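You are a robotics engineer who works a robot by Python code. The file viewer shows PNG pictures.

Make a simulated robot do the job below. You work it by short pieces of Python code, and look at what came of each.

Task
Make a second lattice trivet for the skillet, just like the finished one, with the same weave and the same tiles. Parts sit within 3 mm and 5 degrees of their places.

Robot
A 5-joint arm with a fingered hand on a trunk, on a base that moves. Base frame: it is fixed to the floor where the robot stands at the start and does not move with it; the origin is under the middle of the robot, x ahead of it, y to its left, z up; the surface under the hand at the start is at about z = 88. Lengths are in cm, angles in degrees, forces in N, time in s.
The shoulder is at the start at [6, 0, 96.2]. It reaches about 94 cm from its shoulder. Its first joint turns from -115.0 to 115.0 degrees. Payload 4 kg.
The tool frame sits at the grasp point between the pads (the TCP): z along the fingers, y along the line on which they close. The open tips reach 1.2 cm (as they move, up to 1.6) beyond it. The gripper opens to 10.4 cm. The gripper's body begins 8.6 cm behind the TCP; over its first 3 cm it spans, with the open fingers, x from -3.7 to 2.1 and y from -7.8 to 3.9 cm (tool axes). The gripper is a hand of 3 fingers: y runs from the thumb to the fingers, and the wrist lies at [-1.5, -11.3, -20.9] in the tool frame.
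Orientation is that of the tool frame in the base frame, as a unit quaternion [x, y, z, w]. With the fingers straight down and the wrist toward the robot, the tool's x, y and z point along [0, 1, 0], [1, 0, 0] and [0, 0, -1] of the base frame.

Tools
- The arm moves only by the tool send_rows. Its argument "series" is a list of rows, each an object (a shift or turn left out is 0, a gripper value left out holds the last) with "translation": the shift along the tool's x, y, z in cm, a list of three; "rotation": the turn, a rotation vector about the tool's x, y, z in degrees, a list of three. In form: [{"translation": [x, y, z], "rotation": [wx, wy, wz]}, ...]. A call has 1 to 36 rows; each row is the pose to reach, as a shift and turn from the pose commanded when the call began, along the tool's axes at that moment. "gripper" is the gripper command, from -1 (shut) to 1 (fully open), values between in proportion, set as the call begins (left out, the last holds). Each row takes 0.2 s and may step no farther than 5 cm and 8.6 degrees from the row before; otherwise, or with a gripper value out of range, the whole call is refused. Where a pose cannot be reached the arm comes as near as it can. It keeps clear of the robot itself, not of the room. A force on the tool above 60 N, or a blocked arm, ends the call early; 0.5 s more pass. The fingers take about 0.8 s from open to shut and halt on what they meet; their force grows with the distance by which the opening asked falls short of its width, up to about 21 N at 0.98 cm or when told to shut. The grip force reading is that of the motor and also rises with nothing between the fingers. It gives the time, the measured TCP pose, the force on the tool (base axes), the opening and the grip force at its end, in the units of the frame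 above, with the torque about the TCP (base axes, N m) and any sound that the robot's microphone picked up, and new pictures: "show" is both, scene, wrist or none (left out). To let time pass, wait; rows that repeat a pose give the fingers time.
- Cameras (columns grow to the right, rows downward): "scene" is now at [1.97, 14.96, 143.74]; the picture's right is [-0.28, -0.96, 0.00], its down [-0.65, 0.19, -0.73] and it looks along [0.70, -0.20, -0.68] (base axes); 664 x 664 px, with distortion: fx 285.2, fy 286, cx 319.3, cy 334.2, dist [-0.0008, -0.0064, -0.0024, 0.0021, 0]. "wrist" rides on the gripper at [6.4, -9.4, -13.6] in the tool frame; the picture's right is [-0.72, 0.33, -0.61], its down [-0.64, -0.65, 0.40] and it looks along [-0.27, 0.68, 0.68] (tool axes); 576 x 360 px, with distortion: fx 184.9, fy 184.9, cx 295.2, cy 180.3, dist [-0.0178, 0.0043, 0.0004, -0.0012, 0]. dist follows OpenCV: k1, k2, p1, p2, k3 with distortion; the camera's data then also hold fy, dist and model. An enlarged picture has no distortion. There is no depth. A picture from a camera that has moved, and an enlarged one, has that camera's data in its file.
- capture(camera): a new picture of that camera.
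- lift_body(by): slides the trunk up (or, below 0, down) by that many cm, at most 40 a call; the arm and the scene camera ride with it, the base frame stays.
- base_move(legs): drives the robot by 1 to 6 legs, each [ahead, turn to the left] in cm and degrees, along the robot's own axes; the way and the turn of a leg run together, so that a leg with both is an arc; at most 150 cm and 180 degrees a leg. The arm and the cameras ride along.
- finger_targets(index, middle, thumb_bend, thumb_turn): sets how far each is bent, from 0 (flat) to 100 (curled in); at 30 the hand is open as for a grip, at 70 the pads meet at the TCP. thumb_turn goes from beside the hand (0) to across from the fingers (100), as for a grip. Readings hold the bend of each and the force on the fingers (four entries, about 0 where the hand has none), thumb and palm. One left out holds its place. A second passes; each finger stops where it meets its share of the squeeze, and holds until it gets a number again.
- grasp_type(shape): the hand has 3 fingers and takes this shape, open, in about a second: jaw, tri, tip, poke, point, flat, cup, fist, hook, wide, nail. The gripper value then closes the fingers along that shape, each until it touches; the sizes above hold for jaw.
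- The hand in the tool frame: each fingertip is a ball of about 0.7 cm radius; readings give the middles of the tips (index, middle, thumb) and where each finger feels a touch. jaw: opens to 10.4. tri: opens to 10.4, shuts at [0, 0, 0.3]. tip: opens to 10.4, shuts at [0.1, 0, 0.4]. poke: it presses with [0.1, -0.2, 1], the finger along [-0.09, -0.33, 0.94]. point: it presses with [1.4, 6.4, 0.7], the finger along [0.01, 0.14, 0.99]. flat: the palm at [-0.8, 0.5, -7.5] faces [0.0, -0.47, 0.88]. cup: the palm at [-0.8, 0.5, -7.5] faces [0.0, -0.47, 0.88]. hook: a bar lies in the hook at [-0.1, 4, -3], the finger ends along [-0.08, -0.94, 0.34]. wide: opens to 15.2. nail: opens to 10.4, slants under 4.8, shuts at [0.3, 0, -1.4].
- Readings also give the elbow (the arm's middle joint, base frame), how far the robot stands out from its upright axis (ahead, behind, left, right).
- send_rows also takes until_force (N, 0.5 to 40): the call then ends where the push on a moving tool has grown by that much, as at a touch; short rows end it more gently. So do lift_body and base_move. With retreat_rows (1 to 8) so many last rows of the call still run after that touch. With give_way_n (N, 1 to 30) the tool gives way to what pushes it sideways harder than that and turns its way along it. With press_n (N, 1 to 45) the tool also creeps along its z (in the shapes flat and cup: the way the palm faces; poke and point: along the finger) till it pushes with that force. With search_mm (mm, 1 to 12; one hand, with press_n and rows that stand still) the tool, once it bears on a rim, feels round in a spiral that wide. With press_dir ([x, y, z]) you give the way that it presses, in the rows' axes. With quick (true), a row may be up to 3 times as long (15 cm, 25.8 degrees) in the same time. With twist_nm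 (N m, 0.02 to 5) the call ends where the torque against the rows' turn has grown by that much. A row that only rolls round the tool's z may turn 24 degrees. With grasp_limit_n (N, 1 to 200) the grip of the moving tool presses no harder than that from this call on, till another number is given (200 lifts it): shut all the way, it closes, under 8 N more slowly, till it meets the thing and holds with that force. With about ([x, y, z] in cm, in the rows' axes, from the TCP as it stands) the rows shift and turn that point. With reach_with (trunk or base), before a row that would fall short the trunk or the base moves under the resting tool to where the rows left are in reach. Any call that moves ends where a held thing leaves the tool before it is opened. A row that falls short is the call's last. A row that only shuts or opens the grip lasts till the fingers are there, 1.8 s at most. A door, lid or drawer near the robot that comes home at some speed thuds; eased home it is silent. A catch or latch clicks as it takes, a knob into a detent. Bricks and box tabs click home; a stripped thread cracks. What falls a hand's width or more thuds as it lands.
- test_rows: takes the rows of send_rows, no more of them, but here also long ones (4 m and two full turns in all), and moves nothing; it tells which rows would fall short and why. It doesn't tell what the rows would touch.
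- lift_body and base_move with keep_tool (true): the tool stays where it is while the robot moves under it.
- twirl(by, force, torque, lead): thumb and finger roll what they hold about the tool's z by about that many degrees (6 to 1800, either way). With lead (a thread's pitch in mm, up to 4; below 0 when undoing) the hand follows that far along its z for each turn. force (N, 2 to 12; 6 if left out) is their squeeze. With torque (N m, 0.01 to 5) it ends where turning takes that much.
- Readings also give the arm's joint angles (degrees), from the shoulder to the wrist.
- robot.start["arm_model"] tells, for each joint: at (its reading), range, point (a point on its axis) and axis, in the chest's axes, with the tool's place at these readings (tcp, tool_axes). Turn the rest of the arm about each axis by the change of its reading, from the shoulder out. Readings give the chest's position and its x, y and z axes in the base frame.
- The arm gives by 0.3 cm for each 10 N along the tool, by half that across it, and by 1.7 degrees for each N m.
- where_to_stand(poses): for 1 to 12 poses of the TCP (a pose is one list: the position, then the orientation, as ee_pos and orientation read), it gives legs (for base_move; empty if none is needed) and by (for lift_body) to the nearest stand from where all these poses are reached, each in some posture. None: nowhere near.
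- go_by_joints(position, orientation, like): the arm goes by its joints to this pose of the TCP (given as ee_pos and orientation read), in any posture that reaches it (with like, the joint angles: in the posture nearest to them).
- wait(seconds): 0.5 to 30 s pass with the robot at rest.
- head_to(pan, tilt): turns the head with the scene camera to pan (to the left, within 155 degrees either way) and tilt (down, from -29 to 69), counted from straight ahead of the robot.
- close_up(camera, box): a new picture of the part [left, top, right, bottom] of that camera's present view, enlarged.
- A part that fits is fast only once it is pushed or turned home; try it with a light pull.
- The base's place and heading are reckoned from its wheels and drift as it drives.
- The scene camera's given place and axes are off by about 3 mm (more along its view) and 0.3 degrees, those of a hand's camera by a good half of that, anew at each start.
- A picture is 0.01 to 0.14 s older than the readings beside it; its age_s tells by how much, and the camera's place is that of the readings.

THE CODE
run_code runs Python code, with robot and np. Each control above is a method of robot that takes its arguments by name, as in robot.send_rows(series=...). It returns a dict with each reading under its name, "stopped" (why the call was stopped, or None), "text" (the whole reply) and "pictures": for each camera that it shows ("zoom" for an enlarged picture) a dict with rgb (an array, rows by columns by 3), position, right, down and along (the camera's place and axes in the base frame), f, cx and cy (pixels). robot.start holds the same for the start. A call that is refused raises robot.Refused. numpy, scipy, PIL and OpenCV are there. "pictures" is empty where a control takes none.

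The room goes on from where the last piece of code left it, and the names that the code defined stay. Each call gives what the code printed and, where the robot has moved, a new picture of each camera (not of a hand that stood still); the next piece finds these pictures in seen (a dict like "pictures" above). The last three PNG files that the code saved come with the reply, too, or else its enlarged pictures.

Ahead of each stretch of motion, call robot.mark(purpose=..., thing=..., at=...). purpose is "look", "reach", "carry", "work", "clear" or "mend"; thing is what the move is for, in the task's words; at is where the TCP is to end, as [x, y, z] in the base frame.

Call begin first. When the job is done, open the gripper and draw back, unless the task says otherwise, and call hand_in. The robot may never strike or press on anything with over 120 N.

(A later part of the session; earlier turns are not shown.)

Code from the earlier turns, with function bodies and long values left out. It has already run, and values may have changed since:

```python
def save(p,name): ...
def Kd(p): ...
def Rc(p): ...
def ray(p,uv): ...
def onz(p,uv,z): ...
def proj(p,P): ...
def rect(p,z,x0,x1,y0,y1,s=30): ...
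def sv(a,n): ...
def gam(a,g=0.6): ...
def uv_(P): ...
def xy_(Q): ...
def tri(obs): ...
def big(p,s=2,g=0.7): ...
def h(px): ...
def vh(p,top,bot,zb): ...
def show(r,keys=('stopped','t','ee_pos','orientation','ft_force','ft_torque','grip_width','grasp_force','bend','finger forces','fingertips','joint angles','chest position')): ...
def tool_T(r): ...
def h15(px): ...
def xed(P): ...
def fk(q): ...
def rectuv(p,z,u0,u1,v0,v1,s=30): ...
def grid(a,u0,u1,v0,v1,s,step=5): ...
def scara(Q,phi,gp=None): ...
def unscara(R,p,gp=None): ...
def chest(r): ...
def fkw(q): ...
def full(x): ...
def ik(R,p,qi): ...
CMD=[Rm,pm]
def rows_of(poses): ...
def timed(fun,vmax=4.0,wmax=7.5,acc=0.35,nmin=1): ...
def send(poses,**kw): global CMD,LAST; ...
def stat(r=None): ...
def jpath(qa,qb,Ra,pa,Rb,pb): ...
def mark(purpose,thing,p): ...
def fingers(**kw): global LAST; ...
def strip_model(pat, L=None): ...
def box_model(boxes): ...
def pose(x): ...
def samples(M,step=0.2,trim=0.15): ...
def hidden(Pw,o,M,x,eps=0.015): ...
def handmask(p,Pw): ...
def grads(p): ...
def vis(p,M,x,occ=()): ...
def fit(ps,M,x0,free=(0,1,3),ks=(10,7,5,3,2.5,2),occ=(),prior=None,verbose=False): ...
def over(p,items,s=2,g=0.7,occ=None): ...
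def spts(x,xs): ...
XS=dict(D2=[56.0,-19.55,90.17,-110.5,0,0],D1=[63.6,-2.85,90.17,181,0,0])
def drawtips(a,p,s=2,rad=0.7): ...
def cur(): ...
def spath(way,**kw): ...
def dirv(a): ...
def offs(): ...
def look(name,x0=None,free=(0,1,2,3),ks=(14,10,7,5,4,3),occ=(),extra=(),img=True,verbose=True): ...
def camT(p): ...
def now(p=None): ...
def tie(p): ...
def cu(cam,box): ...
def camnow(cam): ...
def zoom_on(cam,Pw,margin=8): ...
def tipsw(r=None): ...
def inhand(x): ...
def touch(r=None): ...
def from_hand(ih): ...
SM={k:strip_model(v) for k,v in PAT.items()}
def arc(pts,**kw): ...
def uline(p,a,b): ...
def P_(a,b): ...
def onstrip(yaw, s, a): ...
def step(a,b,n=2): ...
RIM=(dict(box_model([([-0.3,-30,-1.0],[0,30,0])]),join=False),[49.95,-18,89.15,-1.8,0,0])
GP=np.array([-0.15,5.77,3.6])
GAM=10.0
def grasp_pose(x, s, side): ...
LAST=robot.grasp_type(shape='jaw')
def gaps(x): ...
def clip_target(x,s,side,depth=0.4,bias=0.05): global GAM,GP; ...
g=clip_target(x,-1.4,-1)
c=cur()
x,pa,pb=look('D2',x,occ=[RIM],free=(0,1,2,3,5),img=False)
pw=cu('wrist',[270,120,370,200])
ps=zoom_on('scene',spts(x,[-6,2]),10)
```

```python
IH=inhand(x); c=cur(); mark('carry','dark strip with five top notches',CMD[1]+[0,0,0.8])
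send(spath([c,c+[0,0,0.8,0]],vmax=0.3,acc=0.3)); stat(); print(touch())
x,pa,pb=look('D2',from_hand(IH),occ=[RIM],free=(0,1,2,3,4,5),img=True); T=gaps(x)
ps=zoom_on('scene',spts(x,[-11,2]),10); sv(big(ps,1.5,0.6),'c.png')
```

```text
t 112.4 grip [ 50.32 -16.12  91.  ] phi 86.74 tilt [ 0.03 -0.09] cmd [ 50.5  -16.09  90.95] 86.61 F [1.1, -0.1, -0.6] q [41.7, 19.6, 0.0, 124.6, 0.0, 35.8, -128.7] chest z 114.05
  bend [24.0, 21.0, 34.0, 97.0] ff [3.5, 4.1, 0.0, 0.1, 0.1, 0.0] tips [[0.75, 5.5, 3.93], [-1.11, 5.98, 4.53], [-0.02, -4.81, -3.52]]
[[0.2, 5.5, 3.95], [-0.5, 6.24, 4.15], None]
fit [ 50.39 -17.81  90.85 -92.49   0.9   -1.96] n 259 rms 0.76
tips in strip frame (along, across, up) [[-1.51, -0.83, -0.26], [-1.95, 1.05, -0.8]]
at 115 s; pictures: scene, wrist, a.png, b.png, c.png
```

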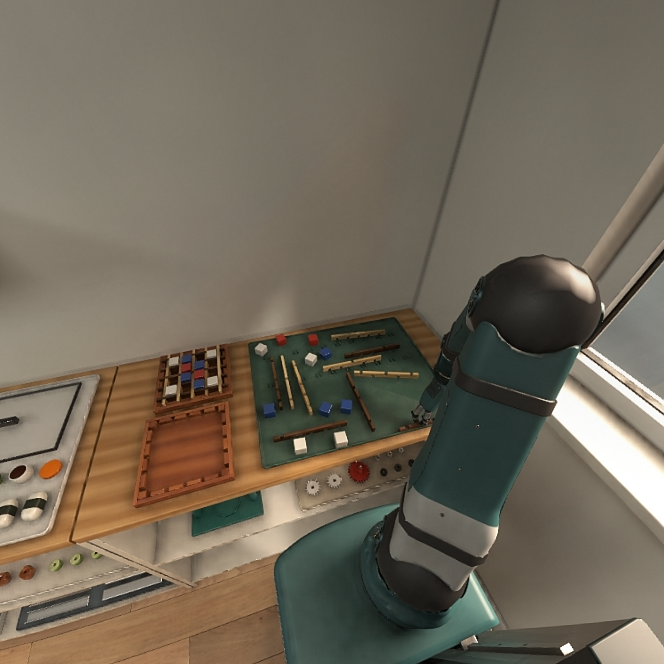

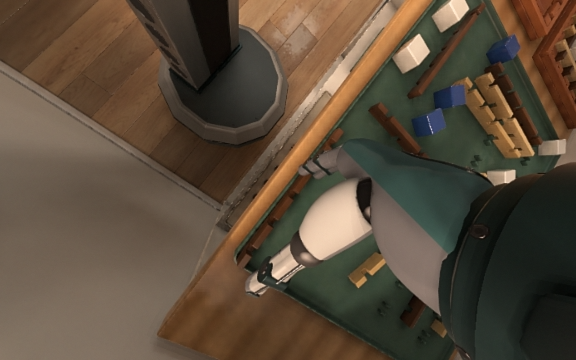

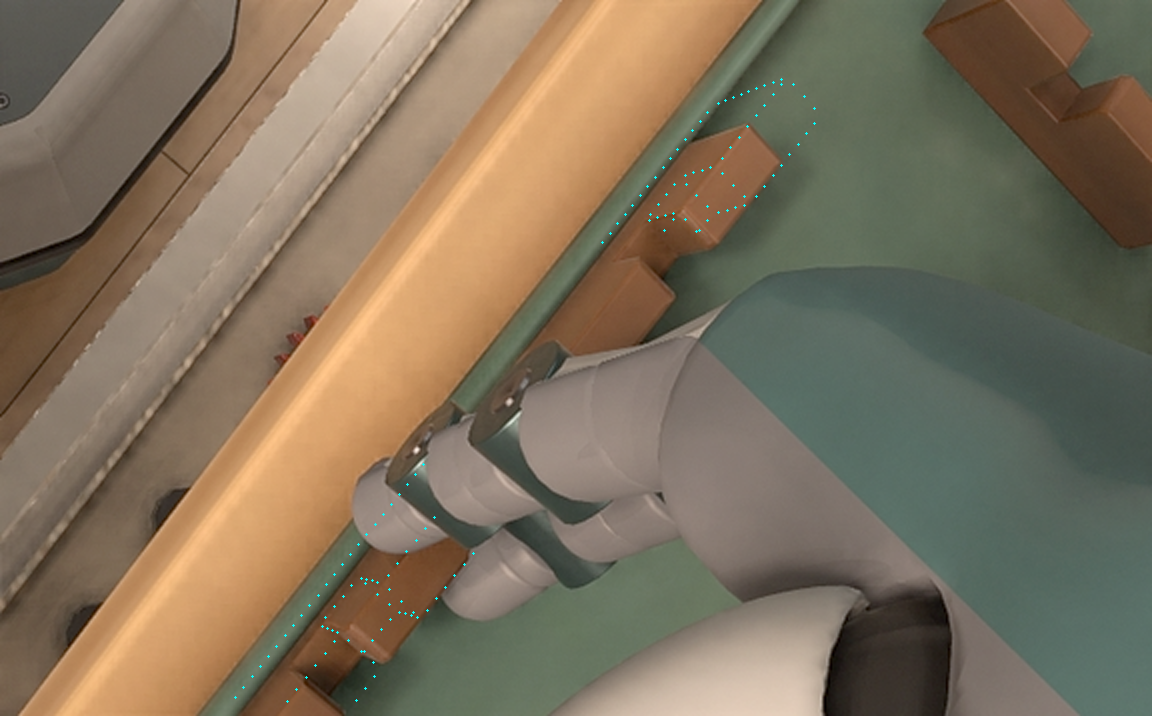

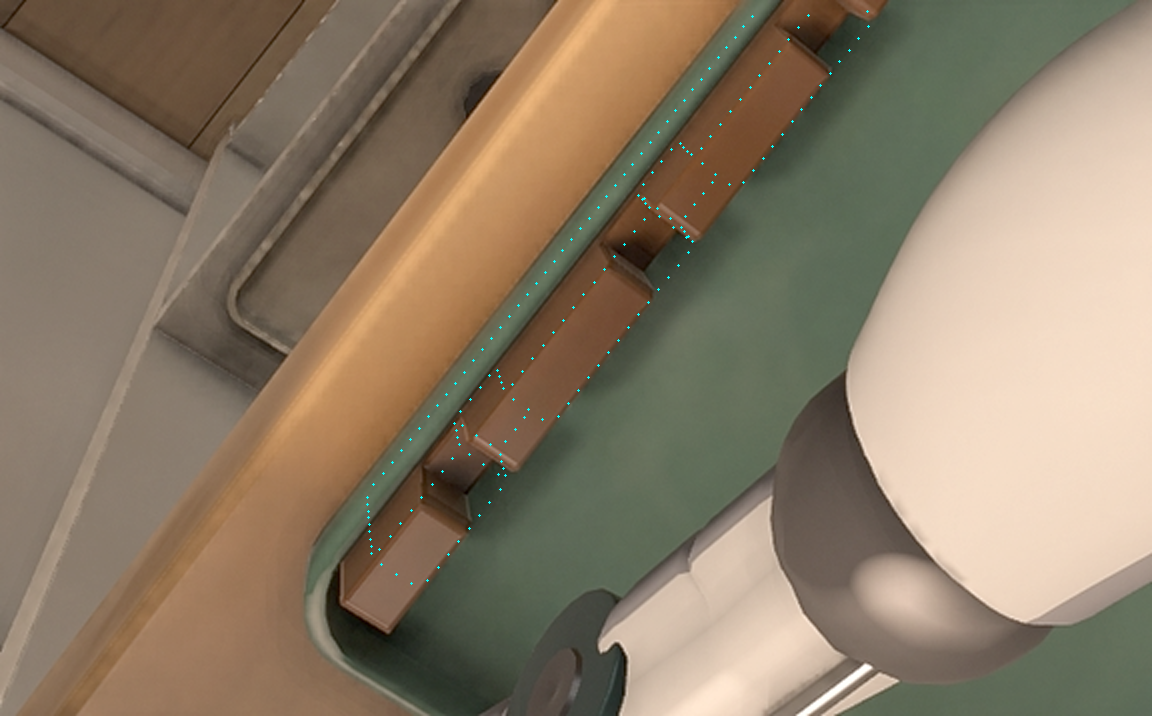

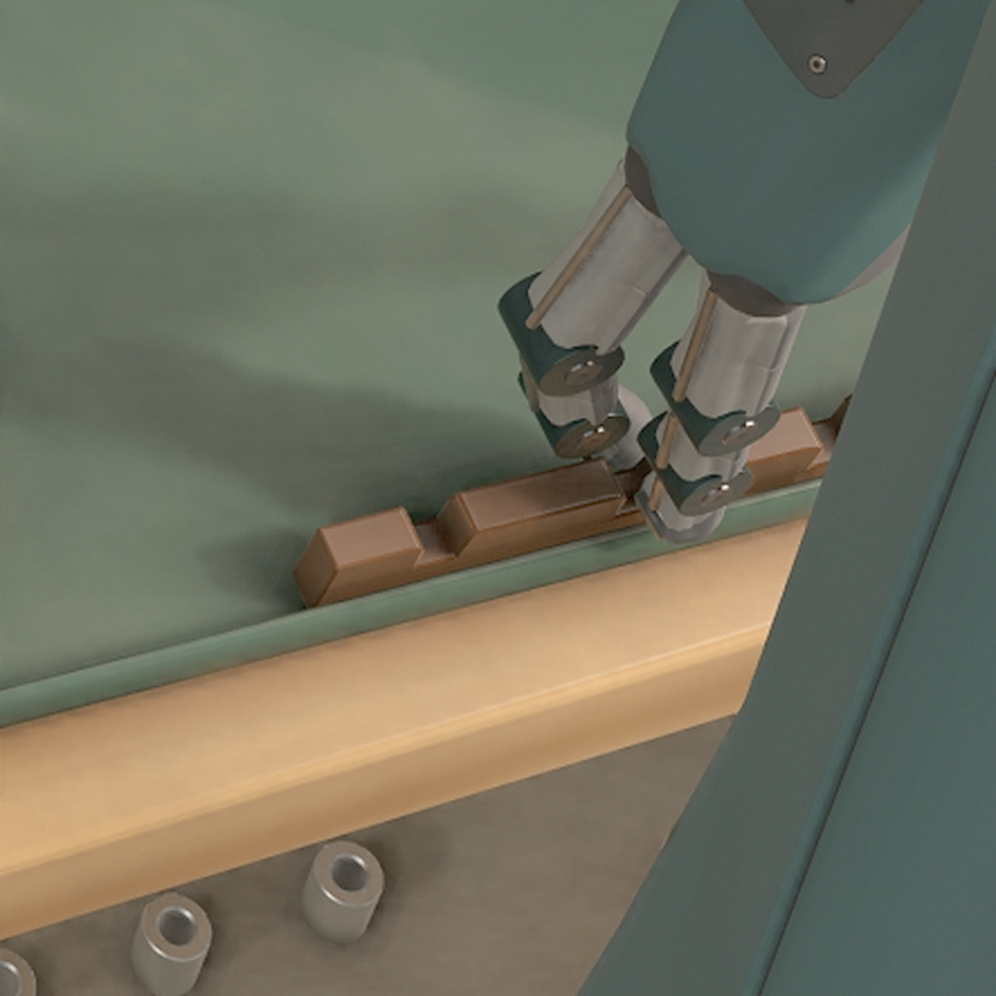

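```python
for i in range(4):
    LAST=robot.wait(seconds=0.5); print(LAST['t'],LAST['bend'],LAST['finger forces'][:2],xed(LAST['fingertips'])[:2].round(2).tolist(),touch(),LAST.get('mean force'),LAST['grasp_force'])
x,pa,pb=look('D2',x+[0,-1.1,0,0,0,0],occ=[RIM],free=(0,1,2,3,4,5),img=True); T=gaps(x)
```

```text
115.4 [22.0, 24.0, 34.0, 97.0] [1.6, 1.2] [[0.76, 5.67, 4.0], [-1.08, 5.43, 4.44]] [[0.34, 5.61, 4.24], [-0.4, 5.46, 4.33], None] [0.1, -0.06, 0.23] 1.3
116.0 [19.0, 23.0, 34.0, 97.0] [1.8, 2.0] [[0.72, 6.31, 4.03], [-1.1, 5.56, 4.37]] [[0.24, 6.14, 4.43], [-0.59, 5.63, 4.48], None] [0.09, 0.26, 0.92] 2.6
116.6 [27.0, 23.0, 34.0, 97.0] [0.9, 0.7] [[0.73, 5.16, 3.92], [-1.04, 5.51, 4.4]] [[0.44, 5.22, 4.35], [-0.41, 5.61, 4.54], None] [0.5, 0.59, 0.6] 0.4
117.1 [28.0, 21.0, 34.0, 97.0] [2.0, 1.5] [[0.71, 5.15, 3.88], [-1.19, 5.83, 4.43]] [[0.13, 5.19, 4.38], [-0.72, 5.97, 4.29], None] [0.03, -0.33, 0.88] 2.4
fit [ 50.22 -18.78  90.94 -91.81   0.82  -8.13] n 332 rms 0.80
tips in strip frame (along, across, up) [[-2.14, -0.61, -0.37], [-2.76, 1.37, -0.65]]
at 117 s; pictures: scene, wrist, a.png, b.png
```

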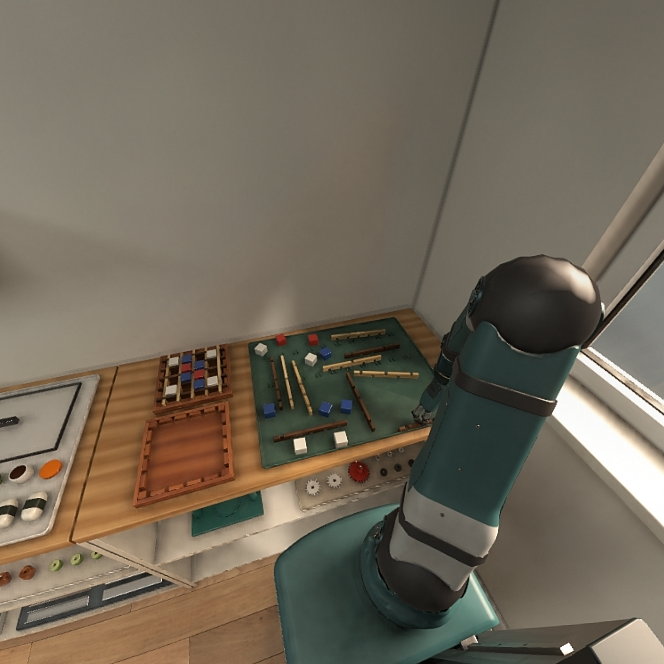

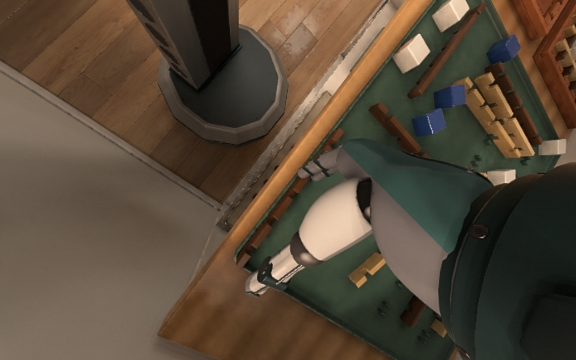

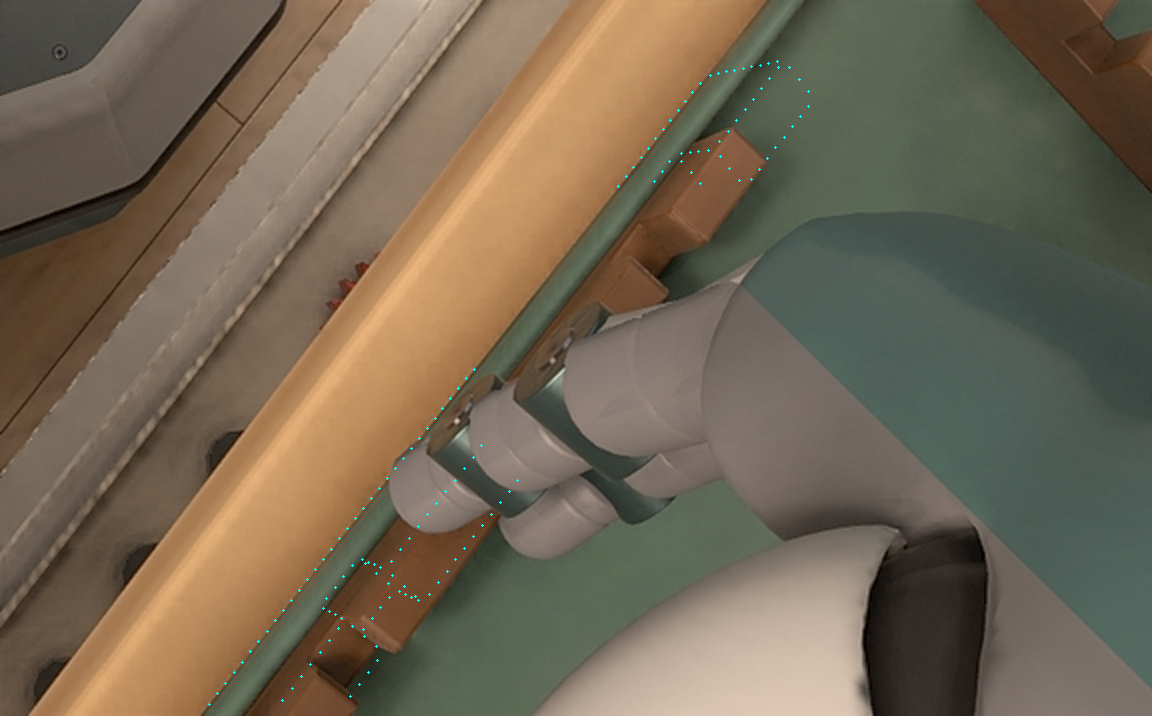

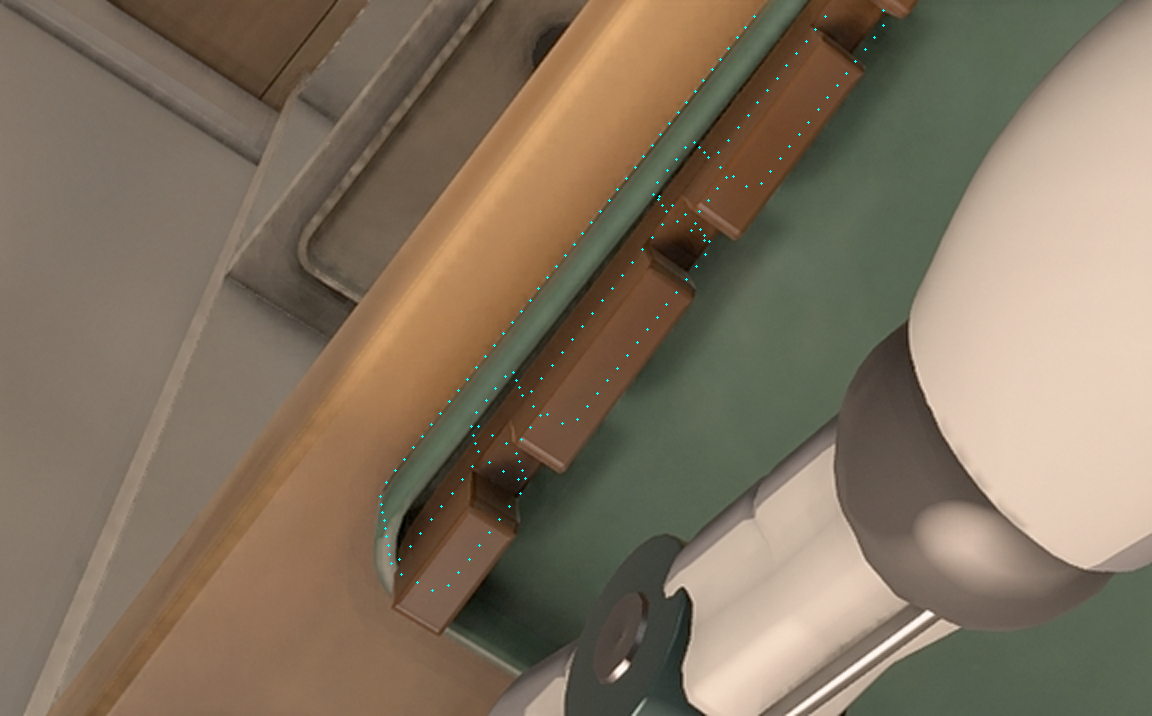

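```python
def fs(tag=''): print(tag,LAST['t'],LAST['bend'],LAST['finger forces'][:2],LAST['finger forces'][4],xed(LAST['fingertips'])[:2].round(2).tolist(),touch(),LAST.get('mean force'))
mark('mend','dark strip with five top notches',CMD[1])
fingers(index=10,middle=13); fs()
x0=np.array([50.5,-19.0,90.1,-92,0,0])
x,pa,pb=look('D2',x0,occ=[RIM],ks=(40,30,20,10,6,4),img=True); T=gaps(x)
```

```text
118.4 [10.0, 13.0, 33.0, 100.0] [0.2, 0.1] 0.0 [[0.91, 7.52, 4.06], [-1.23, 7.36, 4.92]] None [0.16, -0.03, 0.38]
fit [ 50.5  -18.67  90.08 -92.17   0.     0.  ] n 232 rms 0.69
tips in strip frame (along, across, up) [[-4.4, -1.09, 0.43], [-4.19, 1.05, -0.43]]
at 118 s; pictures: scene, wrist, a.png, b.png
```

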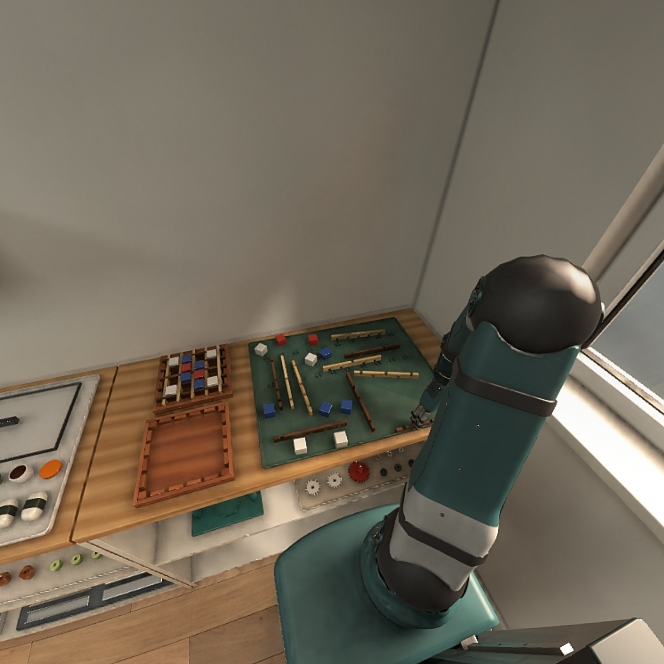

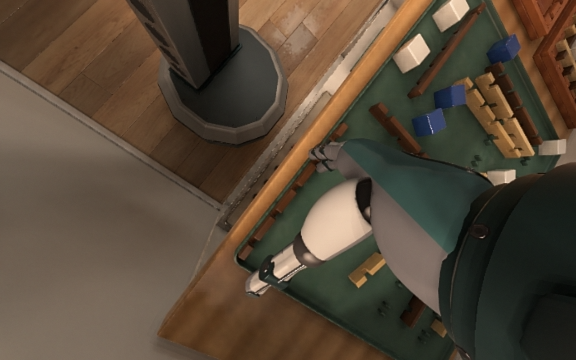

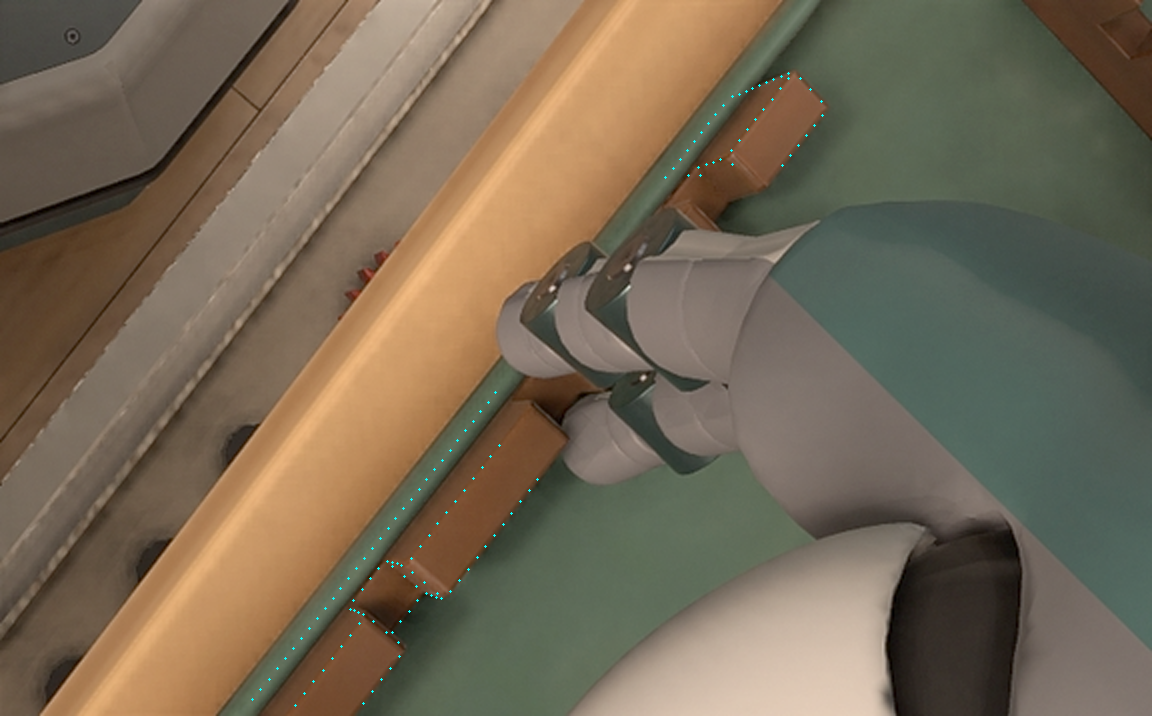

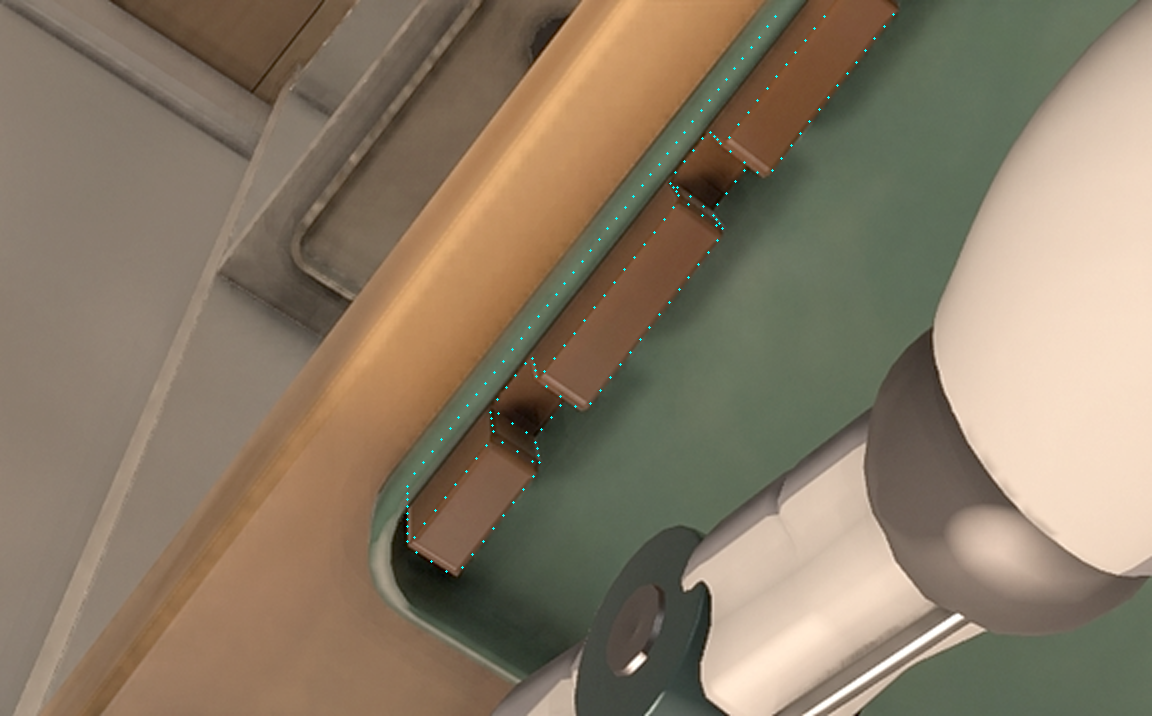

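```python
XS['D2']=x
GP=np.array([-0.12,7.4,3.8]); GAM=0.0
g,n=grasp_pose(x,-2.3,-1); c=cur(); g[3]=c[3]+(g[3]-c[3]+180)%360-180; print(c,g)
mark('mend','dark strip with five top notches',scara(g[:3]+[3,1,0],g[3])[1])
send(spath([c,c+[0,0,1.3,0],g+[0,0,1.9,0],g+[0,0,1.0,0],g],vmax=0.6,acc=0.3)); fs('down')
send(spath([g,g+[3,1,0,0]],vmax=0.6,acc=0.3)); fs('drag')
x,pa,pb=look('D2',x+[3,1,0,0,0,0],free=(0,1,2,3,5),ks=(40,30,20,10,6,4),img=True); T=gaps(x)
```

```text
[ 50.59 -14.42  90.77  86.61] [ 50.58 -16.37  90.08  87.83]
down 121.3 [10.0, 13.0, 33.0, 100.0] [3.7, 0.8] 0.1 [[1.07, 7.51, 4.04], [-1.06, 7.22, 4.93]] [[0.61, 8.05, 4.59], [-0.5, 7.59, 4.24], None] None
drag 123.7 [11.0, 11.0, 33.0, 100.0] [0.2, 1.0] 0.0 [[0.81, 7.48, 4.08], [-1.49, 7.78, 4.8]] [None, [-1.08, 7.97, 5.52], None] None
fit [ 53.42 -18.35  90.18 -97.48   0.    -5.13] n 331 rms 1.08
tips in strip frame (along, across, up) [[-2.97, -1.12, -0.47], [-3.48, 1.2, -0.99]]
at 124 s; pictures: scene, wrist, a.png, b.png
```

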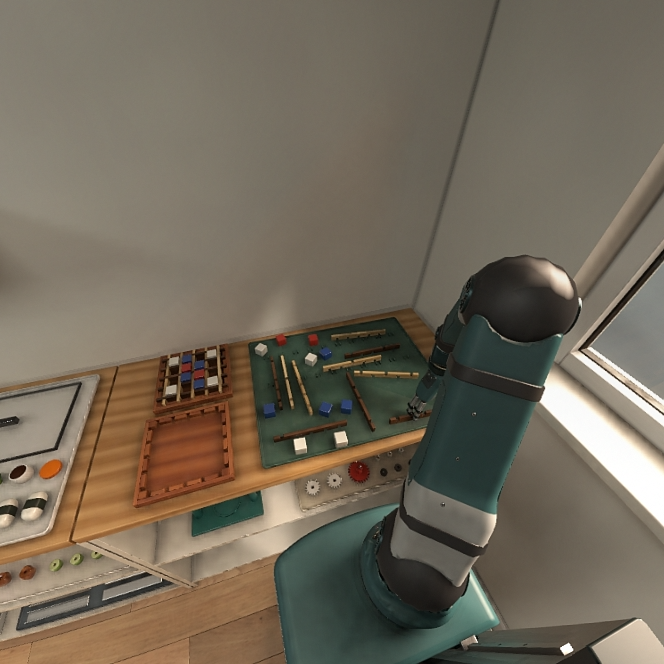

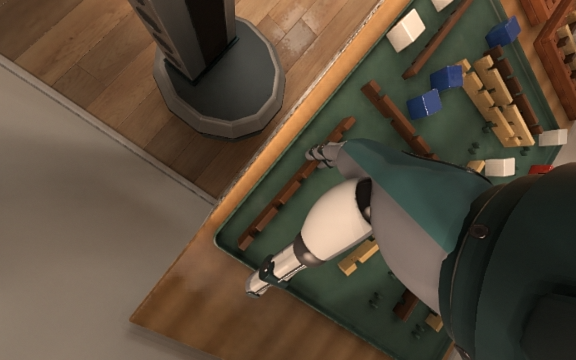

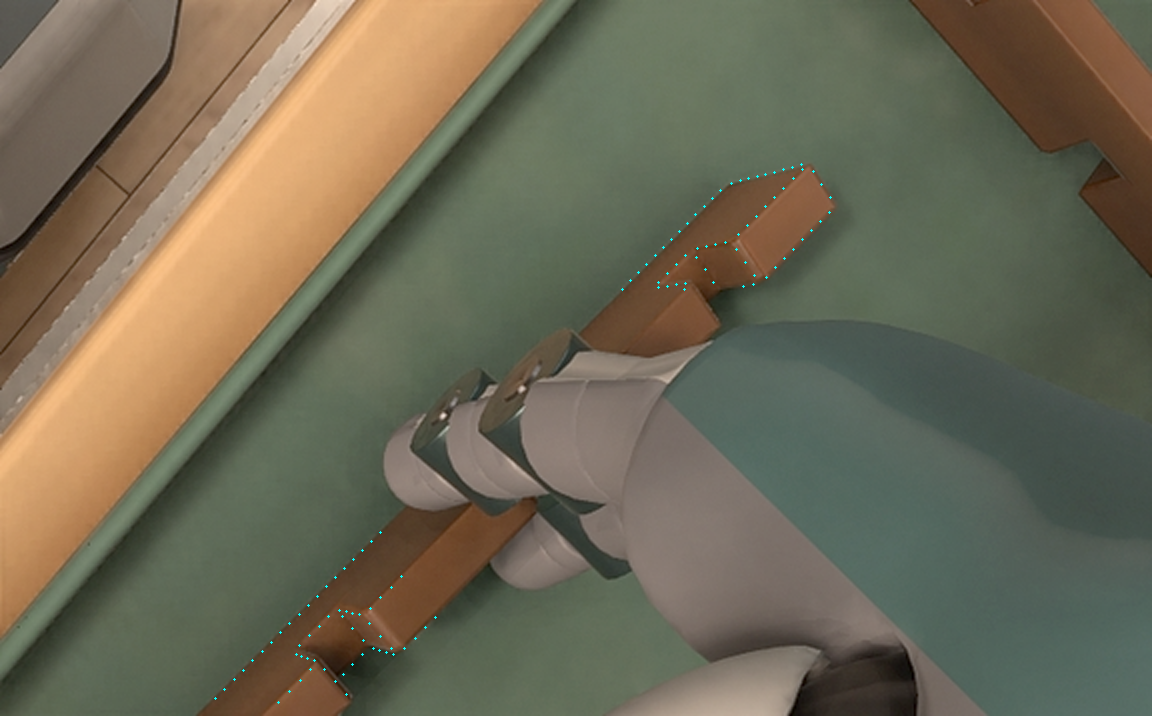

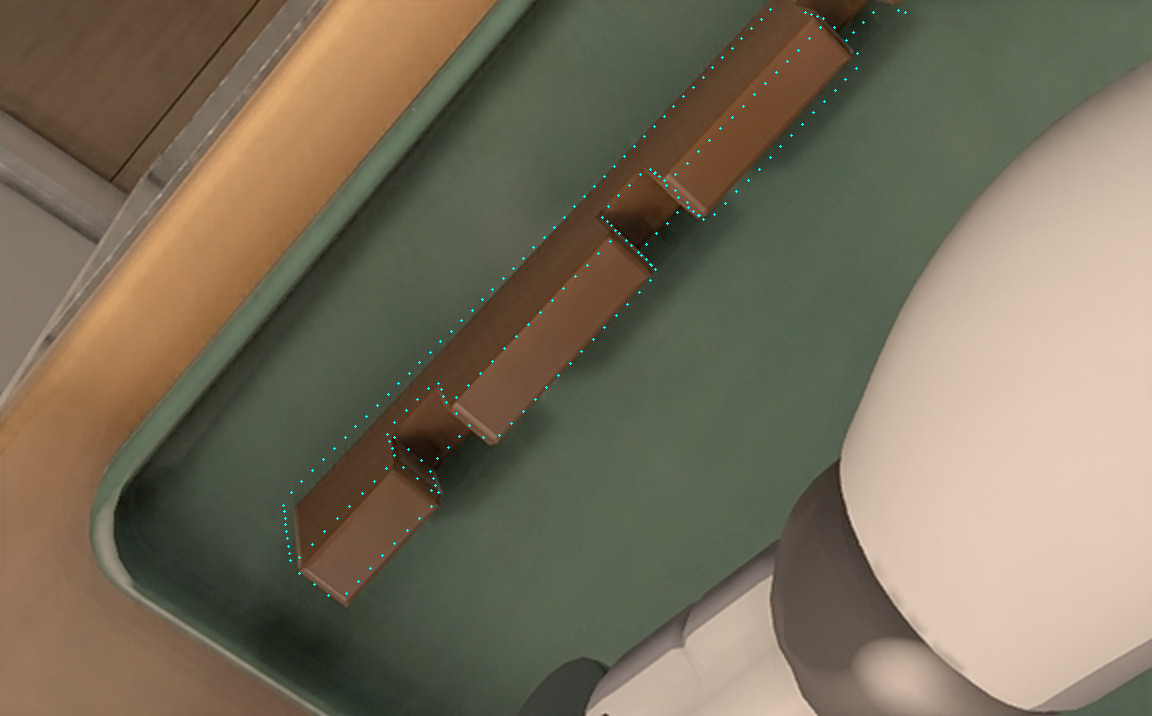

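```python
c=cur(); send([scara(c[:3]+[0,0,0.2],c[3])]*2,grasp_limit_n=200); fs('up')
fingers(index=15,middle=17); fs('15/17')
LAST=robot.wait(seconds=0.5); fs()
LAST=robot.wait(seconds=0.5); fs()
x,pa,pb=look('D2',x+[0,-0.3,0,0,0,3],free=(0,1,2,3,5),ks=(40,30,20,10,6,4),img=True); T=gaps(x)
```

```text
up 125.7 [5.0, 13.0, 32.0, 100.0] [1.6, 1.2] 0.1 [[0.85, 8.35, 3.99], [-0.64, 7.24, 4.96]] [[0.39, 8.28, 4.11], [-0.37, 7.68, 4.41], None] None
15/17 127.0 [13.0, 17.0, 33.0, 99.0] [1.1, 1.2] 0.0 [[0.96, 7.31, 4.18], [-1.12, 6.66, 4.71]] [[0.36, 7.06, 4.16], [-0.55, 7.92, 3.84], None] [-0.2, 0.3, 0.08]
 127.6 [16.0, 17.0, 33.0, 99.0] [0.4, 0.3] 0.0 [[1.02, 6.65, 4.16], [-1.08, 6.51, 4.82]] [[0.47, 6.58, 3.96], None, None] [0.05, 0.12, 0.64]
 128.2 [17.0, 17.0, 33.0, 99.0] [0.5, 0.8] 0.1 [[1.05, 6.34, 4.04], [-1.12, 6.63, 4.67]] [[0.43, 6.34, 4.05], [-0.37, 6.82, 4.44], None] [0.12, -0.48, 0.18]
fit [ 53.2  -19.58  90.15 -95.09   0.    -2.54] n 319 rms 0.96
tips in strip frame (along, across, up) [[-3.12, -1.1, -0.15], [-3.52, 1.08, -0.69]]
at 128 s; pictures: scene, wrist, a.png, b.png
```

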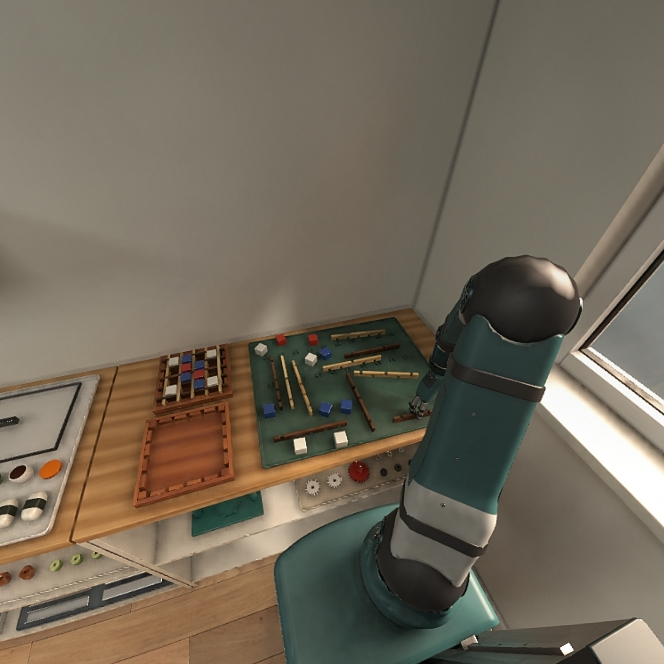

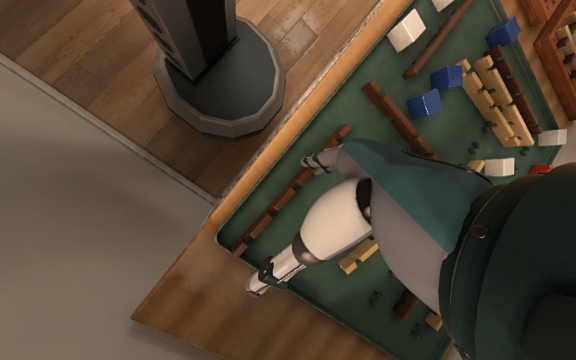

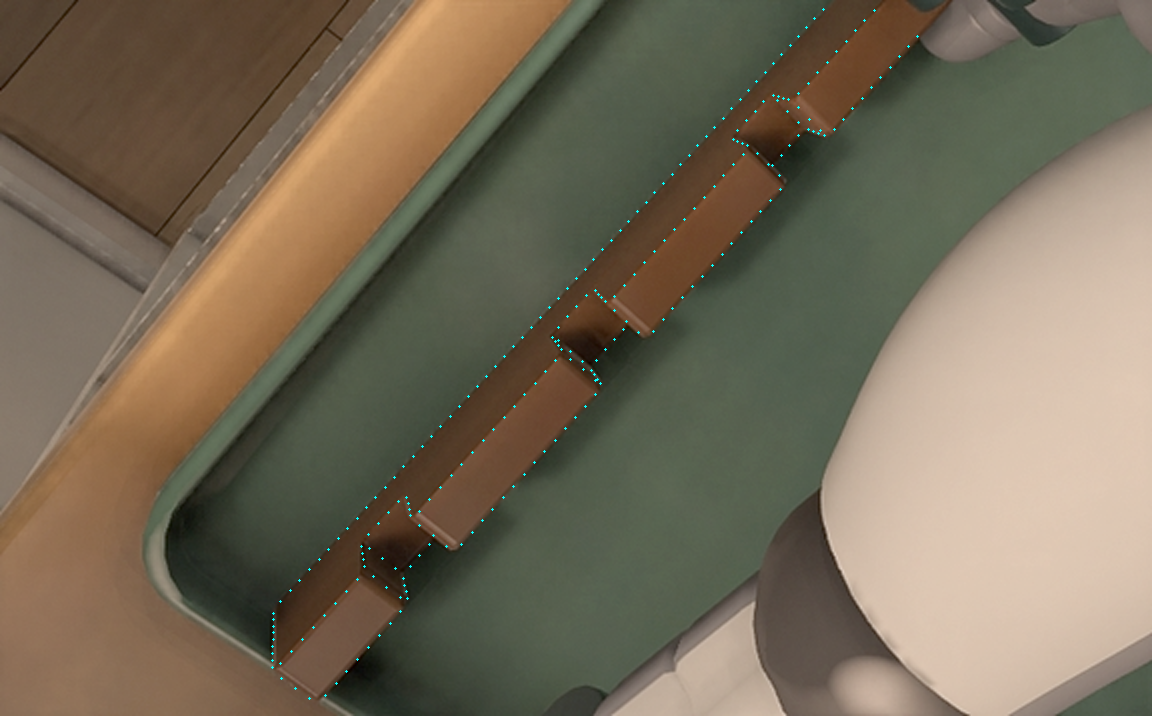

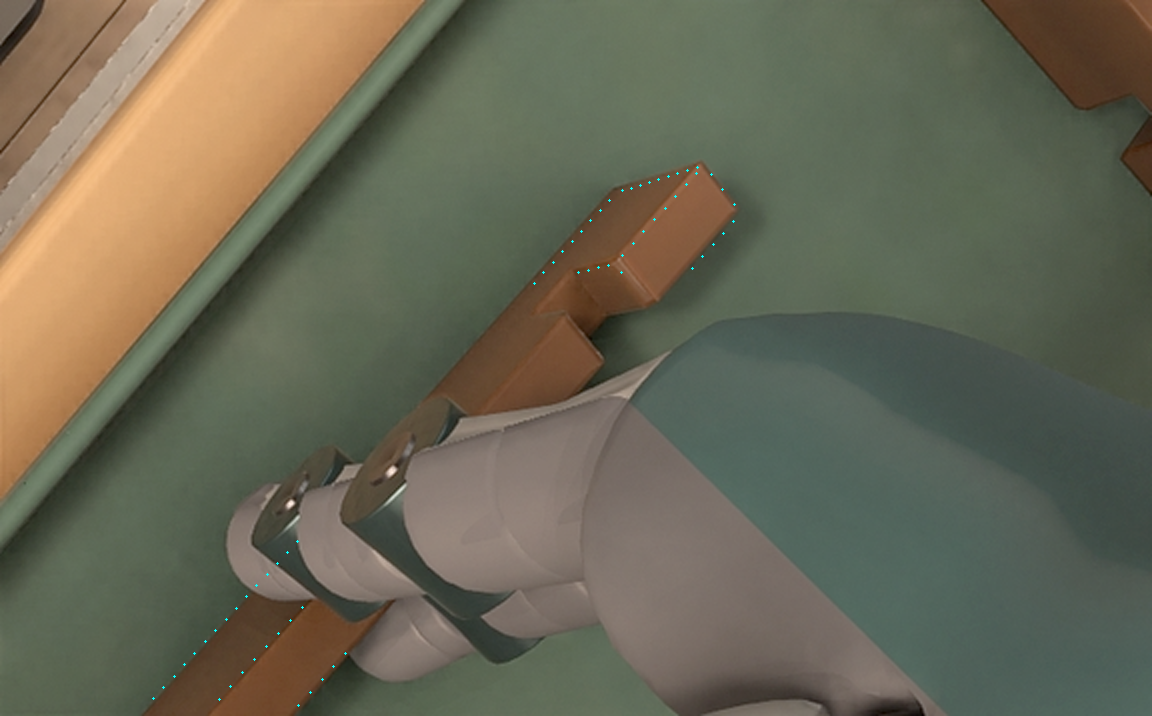

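```python
mark('clear','dark strip with five top notches',CMD[1]+[0,0,5])
fingers(index=2,middle=5); fs()
c=cur(); send(spath([c,c+[0,0,5,0]],vmax=1.2,acc=0.25)); fs()
x,pa,pb=look('D2',np.r_[x[:2]+[0,0.5],90.1,x[3],0,0],free=(0,1,2,3),ks=(40,30,20,10,6,4),img=True); XS['D2']=x
```

```text
 129.7 [8.0, 5.0, 24.0, 100.0] [0.0, 0.0] 0.1 [[1.12, 7.74, 4.15], [-1.12, 8.72, 4.96]] None [-0.07, 0.06, -0.03]
 131.8 [0.0, 5.0, 32.0, 100.0] [0.0, 0.0] 0.0 [[1.14, 8.95, 3.9], [-1.12, 8.72, 4.96]] None None
fit [ 53.49 -18.97  90.04 -90.83   0.     0.  ] n 378 rms 0.50
at 132 s; pictures: scene, wrist, a.png, b.png
```

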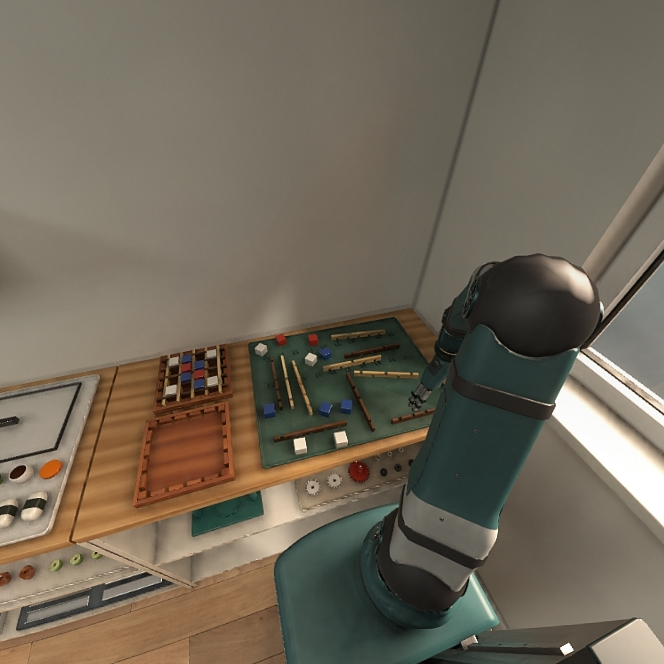

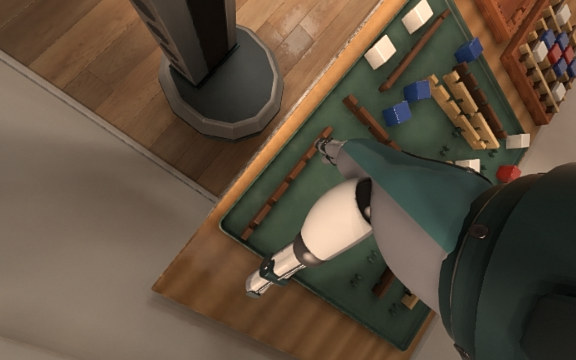

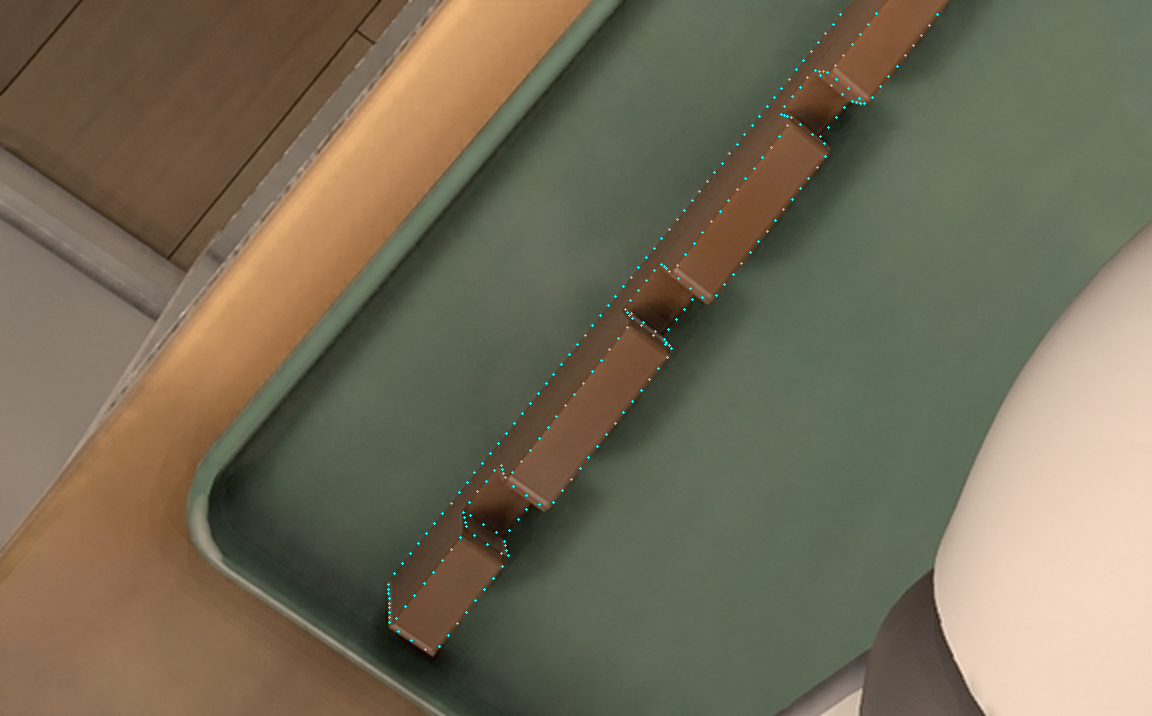

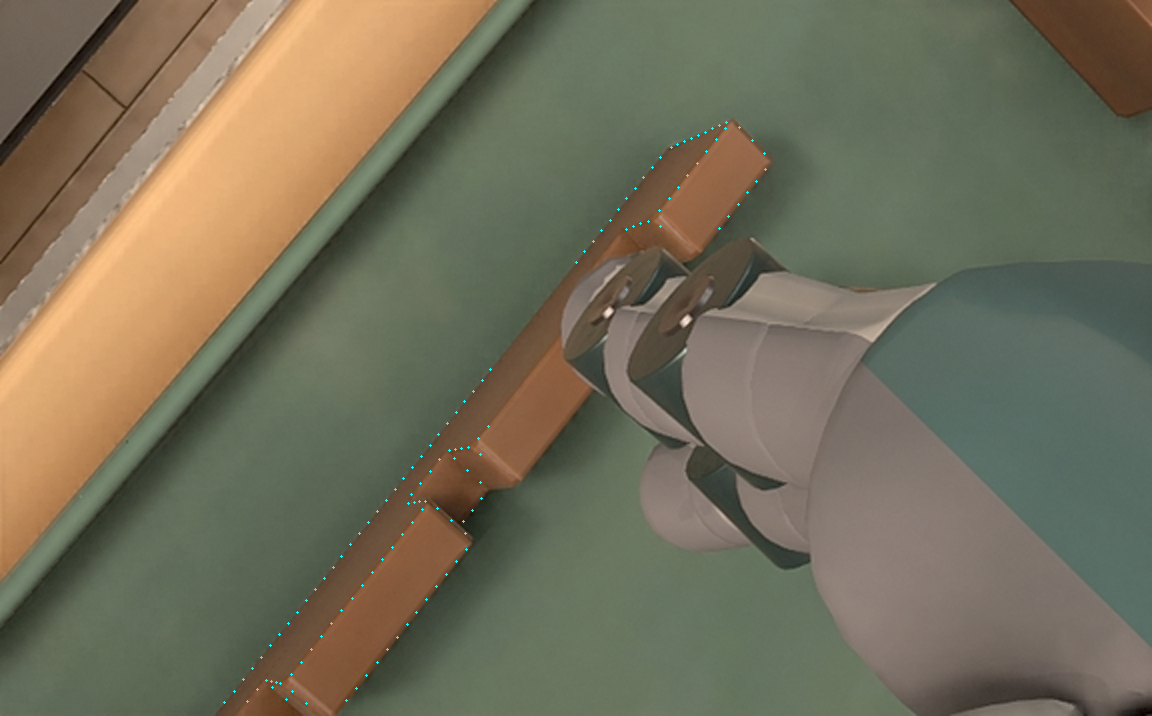

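```python
import inspect
names=[k for k,v in globals().items() if inspect.isfunction(v)]
ps=cu('scene',[0,0,664,664]) if False else robot.capture(camera='scene')['pictures']['scene']
pw=robot.capture(camera='wrist')['pictures']['wrist']
sv(big(ps,2),'a.png'); sv(big(pw,2),'b.png'); sv(grid(gam(rectuv(ps,89,45,100,-35,75,12)),45,100,-35,75,12),'c.png')
```

```text
at 132 s; pictures: a.png, b.png, c.png
```

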